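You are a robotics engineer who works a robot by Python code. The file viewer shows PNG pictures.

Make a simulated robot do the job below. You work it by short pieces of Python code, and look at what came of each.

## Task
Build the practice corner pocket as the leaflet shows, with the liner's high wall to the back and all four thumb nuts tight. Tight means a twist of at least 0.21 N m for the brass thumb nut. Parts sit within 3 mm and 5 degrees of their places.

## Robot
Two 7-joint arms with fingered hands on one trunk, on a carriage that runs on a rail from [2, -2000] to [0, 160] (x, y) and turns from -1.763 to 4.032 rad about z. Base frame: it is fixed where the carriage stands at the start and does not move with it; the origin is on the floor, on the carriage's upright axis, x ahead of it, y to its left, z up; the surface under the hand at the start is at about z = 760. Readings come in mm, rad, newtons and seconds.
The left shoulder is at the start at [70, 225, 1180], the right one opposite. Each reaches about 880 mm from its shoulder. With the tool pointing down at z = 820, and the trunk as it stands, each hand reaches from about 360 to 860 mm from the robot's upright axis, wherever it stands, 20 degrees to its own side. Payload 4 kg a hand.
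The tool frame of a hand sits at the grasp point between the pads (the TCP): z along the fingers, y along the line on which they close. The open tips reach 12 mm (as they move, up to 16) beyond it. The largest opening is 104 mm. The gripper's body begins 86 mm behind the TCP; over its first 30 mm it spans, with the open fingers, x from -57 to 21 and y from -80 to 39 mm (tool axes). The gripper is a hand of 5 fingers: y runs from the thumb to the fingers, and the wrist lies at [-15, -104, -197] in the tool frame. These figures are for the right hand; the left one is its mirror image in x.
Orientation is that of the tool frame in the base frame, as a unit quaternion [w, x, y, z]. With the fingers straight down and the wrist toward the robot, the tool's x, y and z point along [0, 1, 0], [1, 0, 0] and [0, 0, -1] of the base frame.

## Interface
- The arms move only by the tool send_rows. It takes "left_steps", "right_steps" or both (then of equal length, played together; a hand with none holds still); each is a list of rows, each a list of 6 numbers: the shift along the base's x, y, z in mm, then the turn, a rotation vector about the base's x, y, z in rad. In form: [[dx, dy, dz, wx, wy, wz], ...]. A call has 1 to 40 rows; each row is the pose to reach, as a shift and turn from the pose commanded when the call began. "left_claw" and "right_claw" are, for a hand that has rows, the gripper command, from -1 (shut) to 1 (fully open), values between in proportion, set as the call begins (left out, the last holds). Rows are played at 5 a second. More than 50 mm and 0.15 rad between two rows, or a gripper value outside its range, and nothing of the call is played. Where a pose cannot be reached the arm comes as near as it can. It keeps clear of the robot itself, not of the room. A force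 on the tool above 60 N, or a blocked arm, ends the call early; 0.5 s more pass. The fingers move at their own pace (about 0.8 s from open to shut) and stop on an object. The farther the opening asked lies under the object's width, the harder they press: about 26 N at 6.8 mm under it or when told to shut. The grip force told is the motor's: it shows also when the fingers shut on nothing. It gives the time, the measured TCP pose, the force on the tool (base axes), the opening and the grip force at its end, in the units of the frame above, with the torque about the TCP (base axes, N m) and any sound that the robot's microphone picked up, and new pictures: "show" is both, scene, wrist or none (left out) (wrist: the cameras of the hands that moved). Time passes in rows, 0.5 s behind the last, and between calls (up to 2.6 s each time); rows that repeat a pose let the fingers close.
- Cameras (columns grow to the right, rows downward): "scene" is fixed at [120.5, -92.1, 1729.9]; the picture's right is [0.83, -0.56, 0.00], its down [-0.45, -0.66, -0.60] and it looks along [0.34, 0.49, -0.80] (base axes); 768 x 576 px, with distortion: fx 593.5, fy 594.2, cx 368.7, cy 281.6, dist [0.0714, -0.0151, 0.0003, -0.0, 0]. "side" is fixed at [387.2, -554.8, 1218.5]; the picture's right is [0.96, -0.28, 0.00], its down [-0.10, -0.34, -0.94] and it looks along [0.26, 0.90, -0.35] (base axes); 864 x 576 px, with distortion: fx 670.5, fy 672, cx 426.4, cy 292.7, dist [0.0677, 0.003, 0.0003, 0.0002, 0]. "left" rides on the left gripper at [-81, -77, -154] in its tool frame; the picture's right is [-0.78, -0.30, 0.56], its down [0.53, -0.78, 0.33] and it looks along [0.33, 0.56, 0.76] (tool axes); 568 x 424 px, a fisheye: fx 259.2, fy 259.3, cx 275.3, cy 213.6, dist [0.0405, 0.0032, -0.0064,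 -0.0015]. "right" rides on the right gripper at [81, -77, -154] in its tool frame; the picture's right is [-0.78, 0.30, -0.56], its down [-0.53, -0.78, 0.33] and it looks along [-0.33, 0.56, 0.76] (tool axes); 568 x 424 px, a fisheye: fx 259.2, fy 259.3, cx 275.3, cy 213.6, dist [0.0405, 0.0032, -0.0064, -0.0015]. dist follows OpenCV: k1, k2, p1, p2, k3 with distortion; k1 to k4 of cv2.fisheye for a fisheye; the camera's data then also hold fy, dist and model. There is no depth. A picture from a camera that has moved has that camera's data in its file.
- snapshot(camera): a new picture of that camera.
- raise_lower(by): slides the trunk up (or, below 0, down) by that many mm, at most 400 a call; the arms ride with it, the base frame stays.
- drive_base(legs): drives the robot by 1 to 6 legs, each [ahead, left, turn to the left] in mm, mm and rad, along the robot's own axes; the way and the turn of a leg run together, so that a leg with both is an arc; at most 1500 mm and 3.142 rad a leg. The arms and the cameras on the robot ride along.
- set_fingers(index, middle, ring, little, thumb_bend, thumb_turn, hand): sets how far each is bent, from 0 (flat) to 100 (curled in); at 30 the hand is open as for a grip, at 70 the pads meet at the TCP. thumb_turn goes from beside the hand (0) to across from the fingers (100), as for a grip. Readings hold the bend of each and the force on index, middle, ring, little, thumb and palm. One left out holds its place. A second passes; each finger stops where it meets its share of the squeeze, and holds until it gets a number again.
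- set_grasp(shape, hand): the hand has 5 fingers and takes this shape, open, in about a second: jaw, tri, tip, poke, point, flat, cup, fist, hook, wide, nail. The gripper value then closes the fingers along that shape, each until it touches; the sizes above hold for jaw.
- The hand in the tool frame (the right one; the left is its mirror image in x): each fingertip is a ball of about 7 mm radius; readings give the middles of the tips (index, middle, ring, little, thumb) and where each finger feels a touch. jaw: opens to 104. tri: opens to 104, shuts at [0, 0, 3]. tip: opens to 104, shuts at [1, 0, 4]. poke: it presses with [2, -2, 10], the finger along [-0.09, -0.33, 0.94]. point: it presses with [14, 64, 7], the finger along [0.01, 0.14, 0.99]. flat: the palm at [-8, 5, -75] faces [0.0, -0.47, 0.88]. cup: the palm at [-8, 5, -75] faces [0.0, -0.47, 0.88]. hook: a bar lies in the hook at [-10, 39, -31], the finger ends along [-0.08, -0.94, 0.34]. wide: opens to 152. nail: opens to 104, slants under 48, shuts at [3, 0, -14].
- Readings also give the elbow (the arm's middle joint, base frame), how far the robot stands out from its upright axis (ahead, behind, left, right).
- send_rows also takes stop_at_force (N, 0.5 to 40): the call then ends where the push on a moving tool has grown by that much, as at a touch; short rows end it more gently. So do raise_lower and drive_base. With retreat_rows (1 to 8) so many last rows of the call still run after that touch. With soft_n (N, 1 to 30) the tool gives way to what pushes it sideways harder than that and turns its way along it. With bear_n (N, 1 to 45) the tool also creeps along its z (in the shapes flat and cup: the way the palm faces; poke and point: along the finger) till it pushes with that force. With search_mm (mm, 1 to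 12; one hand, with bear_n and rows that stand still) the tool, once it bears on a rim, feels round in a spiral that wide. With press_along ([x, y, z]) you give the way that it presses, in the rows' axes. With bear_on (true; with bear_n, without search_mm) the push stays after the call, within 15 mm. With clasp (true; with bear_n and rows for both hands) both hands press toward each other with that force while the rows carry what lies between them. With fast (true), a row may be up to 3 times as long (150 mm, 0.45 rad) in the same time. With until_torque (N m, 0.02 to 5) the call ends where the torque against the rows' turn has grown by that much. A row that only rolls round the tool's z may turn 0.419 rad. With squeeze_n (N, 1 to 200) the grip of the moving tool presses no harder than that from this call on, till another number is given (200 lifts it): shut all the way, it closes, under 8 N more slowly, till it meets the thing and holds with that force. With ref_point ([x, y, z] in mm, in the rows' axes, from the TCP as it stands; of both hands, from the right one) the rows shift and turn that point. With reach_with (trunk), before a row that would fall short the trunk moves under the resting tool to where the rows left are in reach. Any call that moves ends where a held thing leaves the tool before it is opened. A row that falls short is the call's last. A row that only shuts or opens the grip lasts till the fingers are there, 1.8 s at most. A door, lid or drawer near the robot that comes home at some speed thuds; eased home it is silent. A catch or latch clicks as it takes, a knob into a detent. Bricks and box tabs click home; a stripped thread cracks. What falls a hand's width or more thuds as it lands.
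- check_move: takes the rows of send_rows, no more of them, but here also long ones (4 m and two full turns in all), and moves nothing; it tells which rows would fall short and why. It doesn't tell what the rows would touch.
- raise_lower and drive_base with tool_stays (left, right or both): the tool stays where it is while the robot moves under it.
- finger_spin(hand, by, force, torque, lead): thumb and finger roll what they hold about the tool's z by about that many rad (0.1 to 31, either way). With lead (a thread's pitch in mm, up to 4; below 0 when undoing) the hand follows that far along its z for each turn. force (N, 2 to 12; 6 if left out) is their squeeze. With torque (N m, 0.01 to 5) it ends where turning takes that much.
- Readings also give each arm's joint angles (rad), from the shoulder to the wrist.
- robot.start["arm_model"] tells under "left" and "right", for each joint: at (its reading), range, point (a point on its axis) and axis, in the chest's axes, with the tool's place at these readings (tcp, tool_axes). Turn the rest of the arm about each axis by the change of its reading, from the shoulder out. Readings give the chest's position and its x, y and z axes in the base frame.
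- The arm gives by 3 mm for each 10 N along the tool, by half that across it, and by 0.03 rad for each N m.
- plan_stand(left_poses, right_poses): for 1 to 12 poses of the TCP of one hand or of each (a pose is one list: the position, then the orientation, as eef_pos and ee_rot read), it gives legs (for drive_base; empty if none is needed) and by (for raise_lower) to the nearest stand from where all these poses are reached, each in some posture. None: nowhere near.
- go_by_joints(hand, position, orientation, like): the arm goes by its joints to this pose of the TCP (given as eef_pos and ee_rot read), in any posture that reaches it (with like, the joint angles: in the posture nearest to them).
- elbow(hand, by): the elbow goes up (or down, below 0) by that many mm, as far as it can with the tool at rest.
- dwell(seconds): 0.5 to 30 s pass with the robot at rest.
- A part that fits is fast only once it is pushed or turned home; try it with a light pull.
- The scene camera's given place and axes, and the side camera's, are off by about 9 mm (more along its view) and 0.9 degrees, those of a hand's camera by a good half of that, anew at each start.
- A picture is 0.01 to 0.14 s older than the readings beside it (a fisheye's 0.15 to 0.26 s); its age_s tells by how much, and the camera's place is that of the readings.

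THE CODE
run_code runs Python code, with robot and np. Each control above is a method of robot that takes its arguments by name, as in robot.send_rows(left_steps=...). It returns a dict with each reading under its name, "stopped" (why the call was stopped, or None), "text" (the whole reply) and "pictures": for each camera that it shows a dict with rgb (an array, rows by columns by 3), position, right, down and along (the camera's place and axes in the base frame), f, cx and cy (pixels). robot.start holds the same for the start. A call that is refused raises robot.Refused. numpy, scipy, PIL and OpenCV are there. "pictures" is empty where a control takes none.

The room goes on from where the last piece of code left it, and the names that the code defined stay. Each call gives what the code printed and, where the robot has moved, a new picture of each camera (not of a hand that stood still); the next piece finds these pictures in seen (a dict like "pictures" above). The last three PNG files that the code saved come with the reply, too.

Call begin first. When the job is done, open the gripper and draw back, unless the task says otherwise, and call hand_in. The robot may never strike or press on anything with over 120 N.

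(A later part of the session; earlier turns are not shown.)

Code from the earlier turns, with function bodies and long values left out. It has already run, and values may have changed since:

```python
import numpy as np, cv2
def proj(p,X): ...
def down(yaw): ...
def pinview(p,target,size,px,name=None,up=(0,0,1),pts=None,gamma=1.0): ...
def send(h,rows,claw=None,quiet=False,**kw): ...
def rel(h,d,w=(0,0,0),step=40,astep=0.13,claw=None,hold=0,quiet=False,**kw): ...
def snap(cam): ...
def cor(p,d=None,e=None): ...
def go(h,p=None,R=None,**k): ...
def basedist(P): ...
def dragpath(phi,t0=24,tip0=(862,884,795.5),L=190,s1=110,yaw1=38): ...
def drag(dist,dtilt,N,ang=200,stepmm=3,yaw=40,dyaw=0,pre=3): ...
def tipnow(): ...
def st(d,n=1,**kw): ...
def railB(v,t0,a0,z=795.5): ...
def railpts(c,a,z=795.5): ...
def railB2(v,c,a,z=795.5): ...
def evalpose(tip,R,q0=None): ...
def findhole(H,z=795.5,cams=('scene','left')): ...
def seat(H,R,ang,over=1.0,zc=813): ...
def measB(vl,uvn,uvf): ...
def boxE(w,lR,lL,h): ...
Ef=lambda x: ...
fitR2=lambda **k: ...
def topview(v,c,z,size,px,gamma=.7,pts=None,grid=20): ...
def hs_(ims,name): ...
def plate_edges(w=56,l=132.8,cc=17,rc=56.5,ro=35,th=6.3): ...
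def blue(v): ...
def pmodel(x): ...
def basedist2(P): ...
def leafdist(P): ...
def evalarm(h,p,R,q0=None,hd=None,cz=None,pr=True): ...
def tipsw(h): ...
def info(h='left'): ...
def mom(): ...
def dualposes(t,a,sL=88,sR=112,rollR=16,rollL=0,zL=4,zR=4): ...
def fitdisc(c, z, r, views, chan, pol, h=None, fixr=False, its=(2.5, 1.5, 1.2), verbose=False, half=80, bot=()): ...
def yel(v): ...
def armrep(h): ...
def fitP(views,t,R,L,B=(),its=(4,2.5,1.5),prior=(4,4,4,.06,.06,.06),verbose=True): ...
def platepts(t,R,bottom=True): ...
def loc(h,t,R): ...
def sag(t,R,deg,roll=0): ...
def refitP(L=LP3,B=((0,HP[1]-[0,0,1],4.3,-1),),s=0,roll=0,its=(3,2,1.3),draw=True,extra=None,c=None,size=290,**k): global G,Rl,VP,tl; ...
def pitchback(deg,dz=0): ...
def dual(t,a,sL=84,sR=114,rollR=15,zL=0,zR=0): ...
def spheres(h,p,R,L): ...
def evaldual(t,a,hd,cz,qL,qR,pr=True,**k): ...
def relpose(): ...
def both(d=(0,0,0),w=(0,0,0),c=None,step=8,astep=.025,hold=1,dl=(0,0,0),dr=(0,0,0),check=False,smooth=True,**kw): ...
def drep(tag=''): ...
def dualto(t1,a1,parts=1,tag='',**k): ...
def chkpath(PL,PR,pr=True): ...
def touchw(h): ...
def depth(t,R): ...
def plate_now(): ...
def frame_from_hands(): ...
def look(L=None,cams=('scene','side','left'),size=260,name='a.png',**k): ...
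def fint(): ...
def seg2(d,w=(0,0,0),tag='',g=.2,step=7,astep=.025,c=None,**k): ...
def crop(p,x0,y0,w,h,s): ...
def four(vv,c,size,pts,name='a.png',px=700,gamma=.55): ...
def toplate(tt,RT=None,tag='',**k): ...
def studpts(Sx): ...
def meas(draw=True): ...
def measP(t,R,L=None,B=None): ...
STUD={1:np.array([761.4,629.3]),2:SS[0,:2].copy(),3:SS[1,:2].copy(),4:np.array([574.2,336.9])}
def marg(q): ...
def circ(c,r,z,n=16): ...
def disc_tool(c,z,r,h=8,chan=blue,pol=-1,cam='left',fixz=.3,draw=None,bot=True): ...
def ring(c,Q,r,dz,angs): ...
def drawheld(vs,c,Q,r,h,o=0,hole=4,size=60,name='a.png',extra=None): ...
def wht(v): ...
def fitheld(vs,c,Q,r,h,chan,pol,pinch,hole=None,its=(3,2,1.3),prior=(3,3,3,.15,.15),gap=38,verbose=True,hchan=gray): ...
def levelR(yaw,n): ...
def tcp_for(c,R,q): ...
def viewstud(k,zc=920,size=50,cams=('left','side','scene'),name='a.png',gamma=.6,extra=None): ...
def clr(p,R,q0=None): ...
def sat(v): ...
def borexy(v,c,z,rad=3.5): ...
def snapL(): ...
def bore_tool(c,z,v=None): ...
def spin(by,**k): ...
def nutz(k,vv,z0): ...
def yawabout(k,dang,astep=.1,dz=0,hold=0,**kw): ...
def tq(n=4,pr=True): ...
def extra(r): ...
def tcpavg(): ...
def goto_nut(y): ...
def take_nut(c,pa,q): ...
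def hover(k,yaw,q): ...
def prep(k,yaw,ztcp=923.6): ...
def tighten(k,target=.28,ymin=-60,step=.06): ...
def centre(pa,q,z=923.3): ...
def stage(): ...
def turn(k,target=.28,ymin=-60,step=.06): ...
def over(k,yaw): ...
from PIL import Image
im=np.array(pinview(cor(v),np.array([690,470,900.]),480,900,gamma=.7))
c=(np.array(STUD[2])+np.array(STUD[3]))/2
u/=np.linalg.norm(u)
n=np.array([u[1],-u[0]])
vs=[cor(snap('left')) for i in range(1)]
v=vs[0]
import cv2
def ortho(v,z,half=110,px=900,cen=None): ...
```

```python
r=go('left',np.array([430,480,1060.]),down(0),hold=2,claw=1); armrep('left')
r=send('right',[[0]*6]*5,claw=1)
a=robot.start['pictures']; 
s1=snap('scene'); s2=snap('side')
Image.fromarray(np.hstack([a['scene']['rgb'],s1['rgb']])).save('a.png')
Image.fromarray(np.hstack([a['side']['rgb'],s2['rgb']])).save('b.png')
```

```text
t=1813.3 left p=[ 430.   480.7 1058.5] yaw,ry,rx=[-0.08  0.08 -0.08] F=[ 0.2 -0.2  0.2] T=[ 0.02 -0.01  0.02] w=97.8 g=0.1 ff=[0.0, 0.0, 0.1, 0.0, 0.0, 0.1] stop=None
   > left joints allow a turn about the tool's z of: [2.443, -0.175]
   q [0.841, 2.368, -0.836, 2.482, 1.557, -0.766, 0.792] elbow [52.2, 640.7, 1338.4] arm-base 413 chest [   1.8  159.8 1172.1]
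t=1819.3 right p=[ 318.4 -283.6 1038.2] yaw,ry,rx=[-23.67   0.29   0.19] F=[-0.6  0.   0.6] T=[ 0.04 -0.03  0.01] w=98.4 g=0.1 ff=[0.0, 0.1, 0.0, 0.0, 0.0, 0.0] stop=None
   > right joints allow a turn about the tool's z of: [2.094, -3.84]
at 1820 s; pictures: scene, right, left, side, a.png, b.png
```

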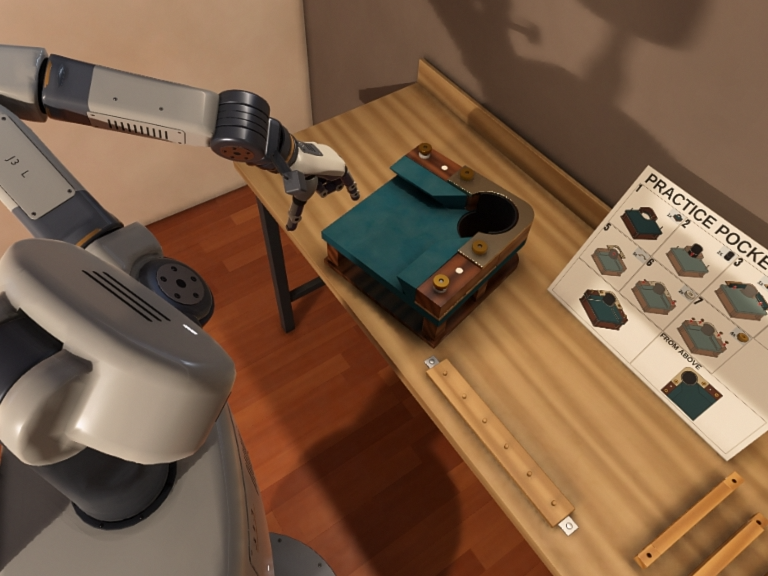

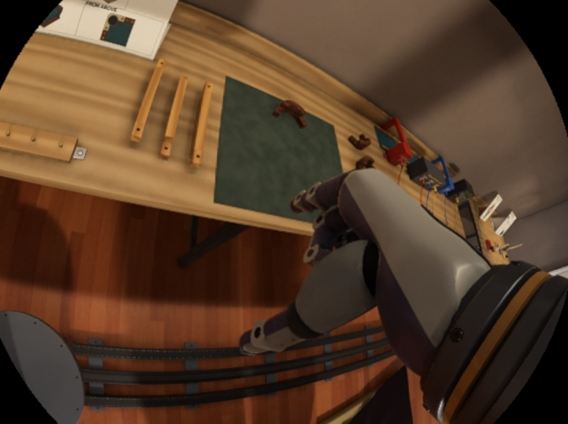

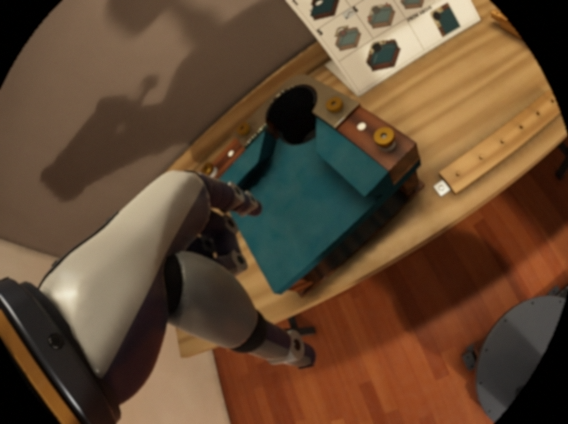

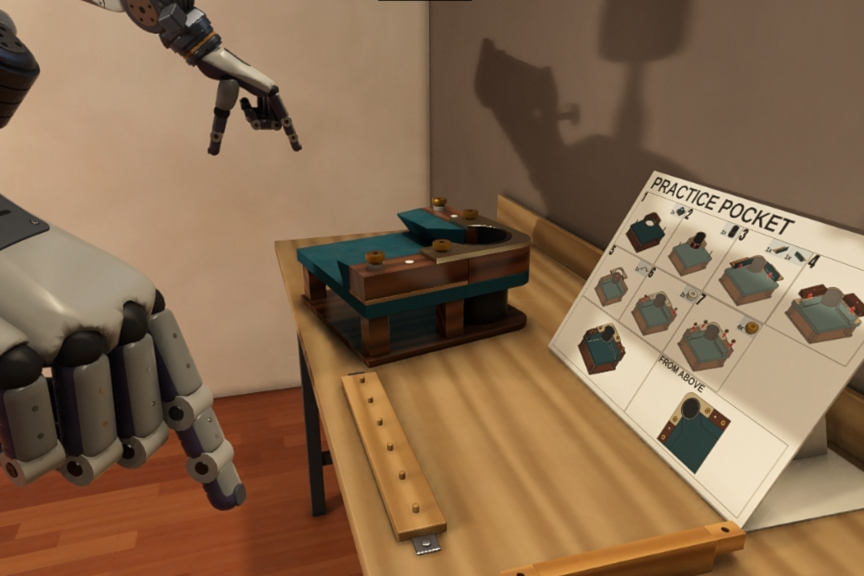

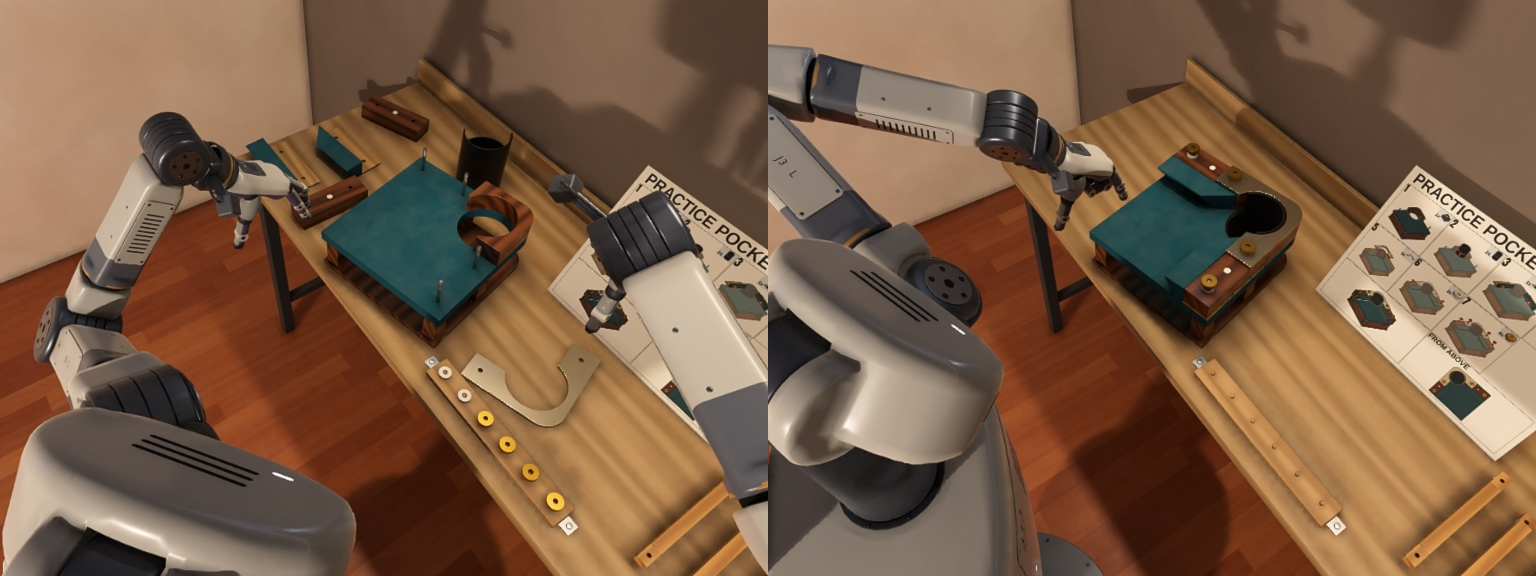

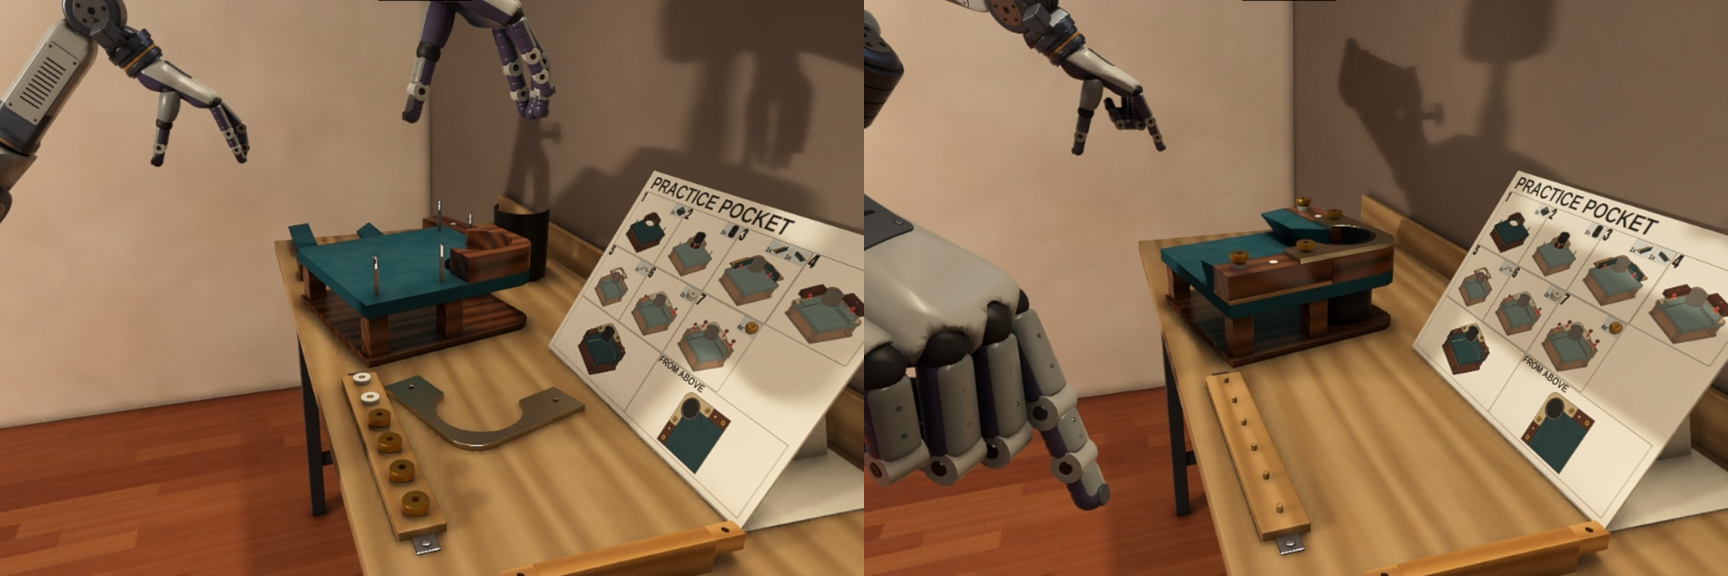

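Request:
hand_in()

```text
Handed in.
```

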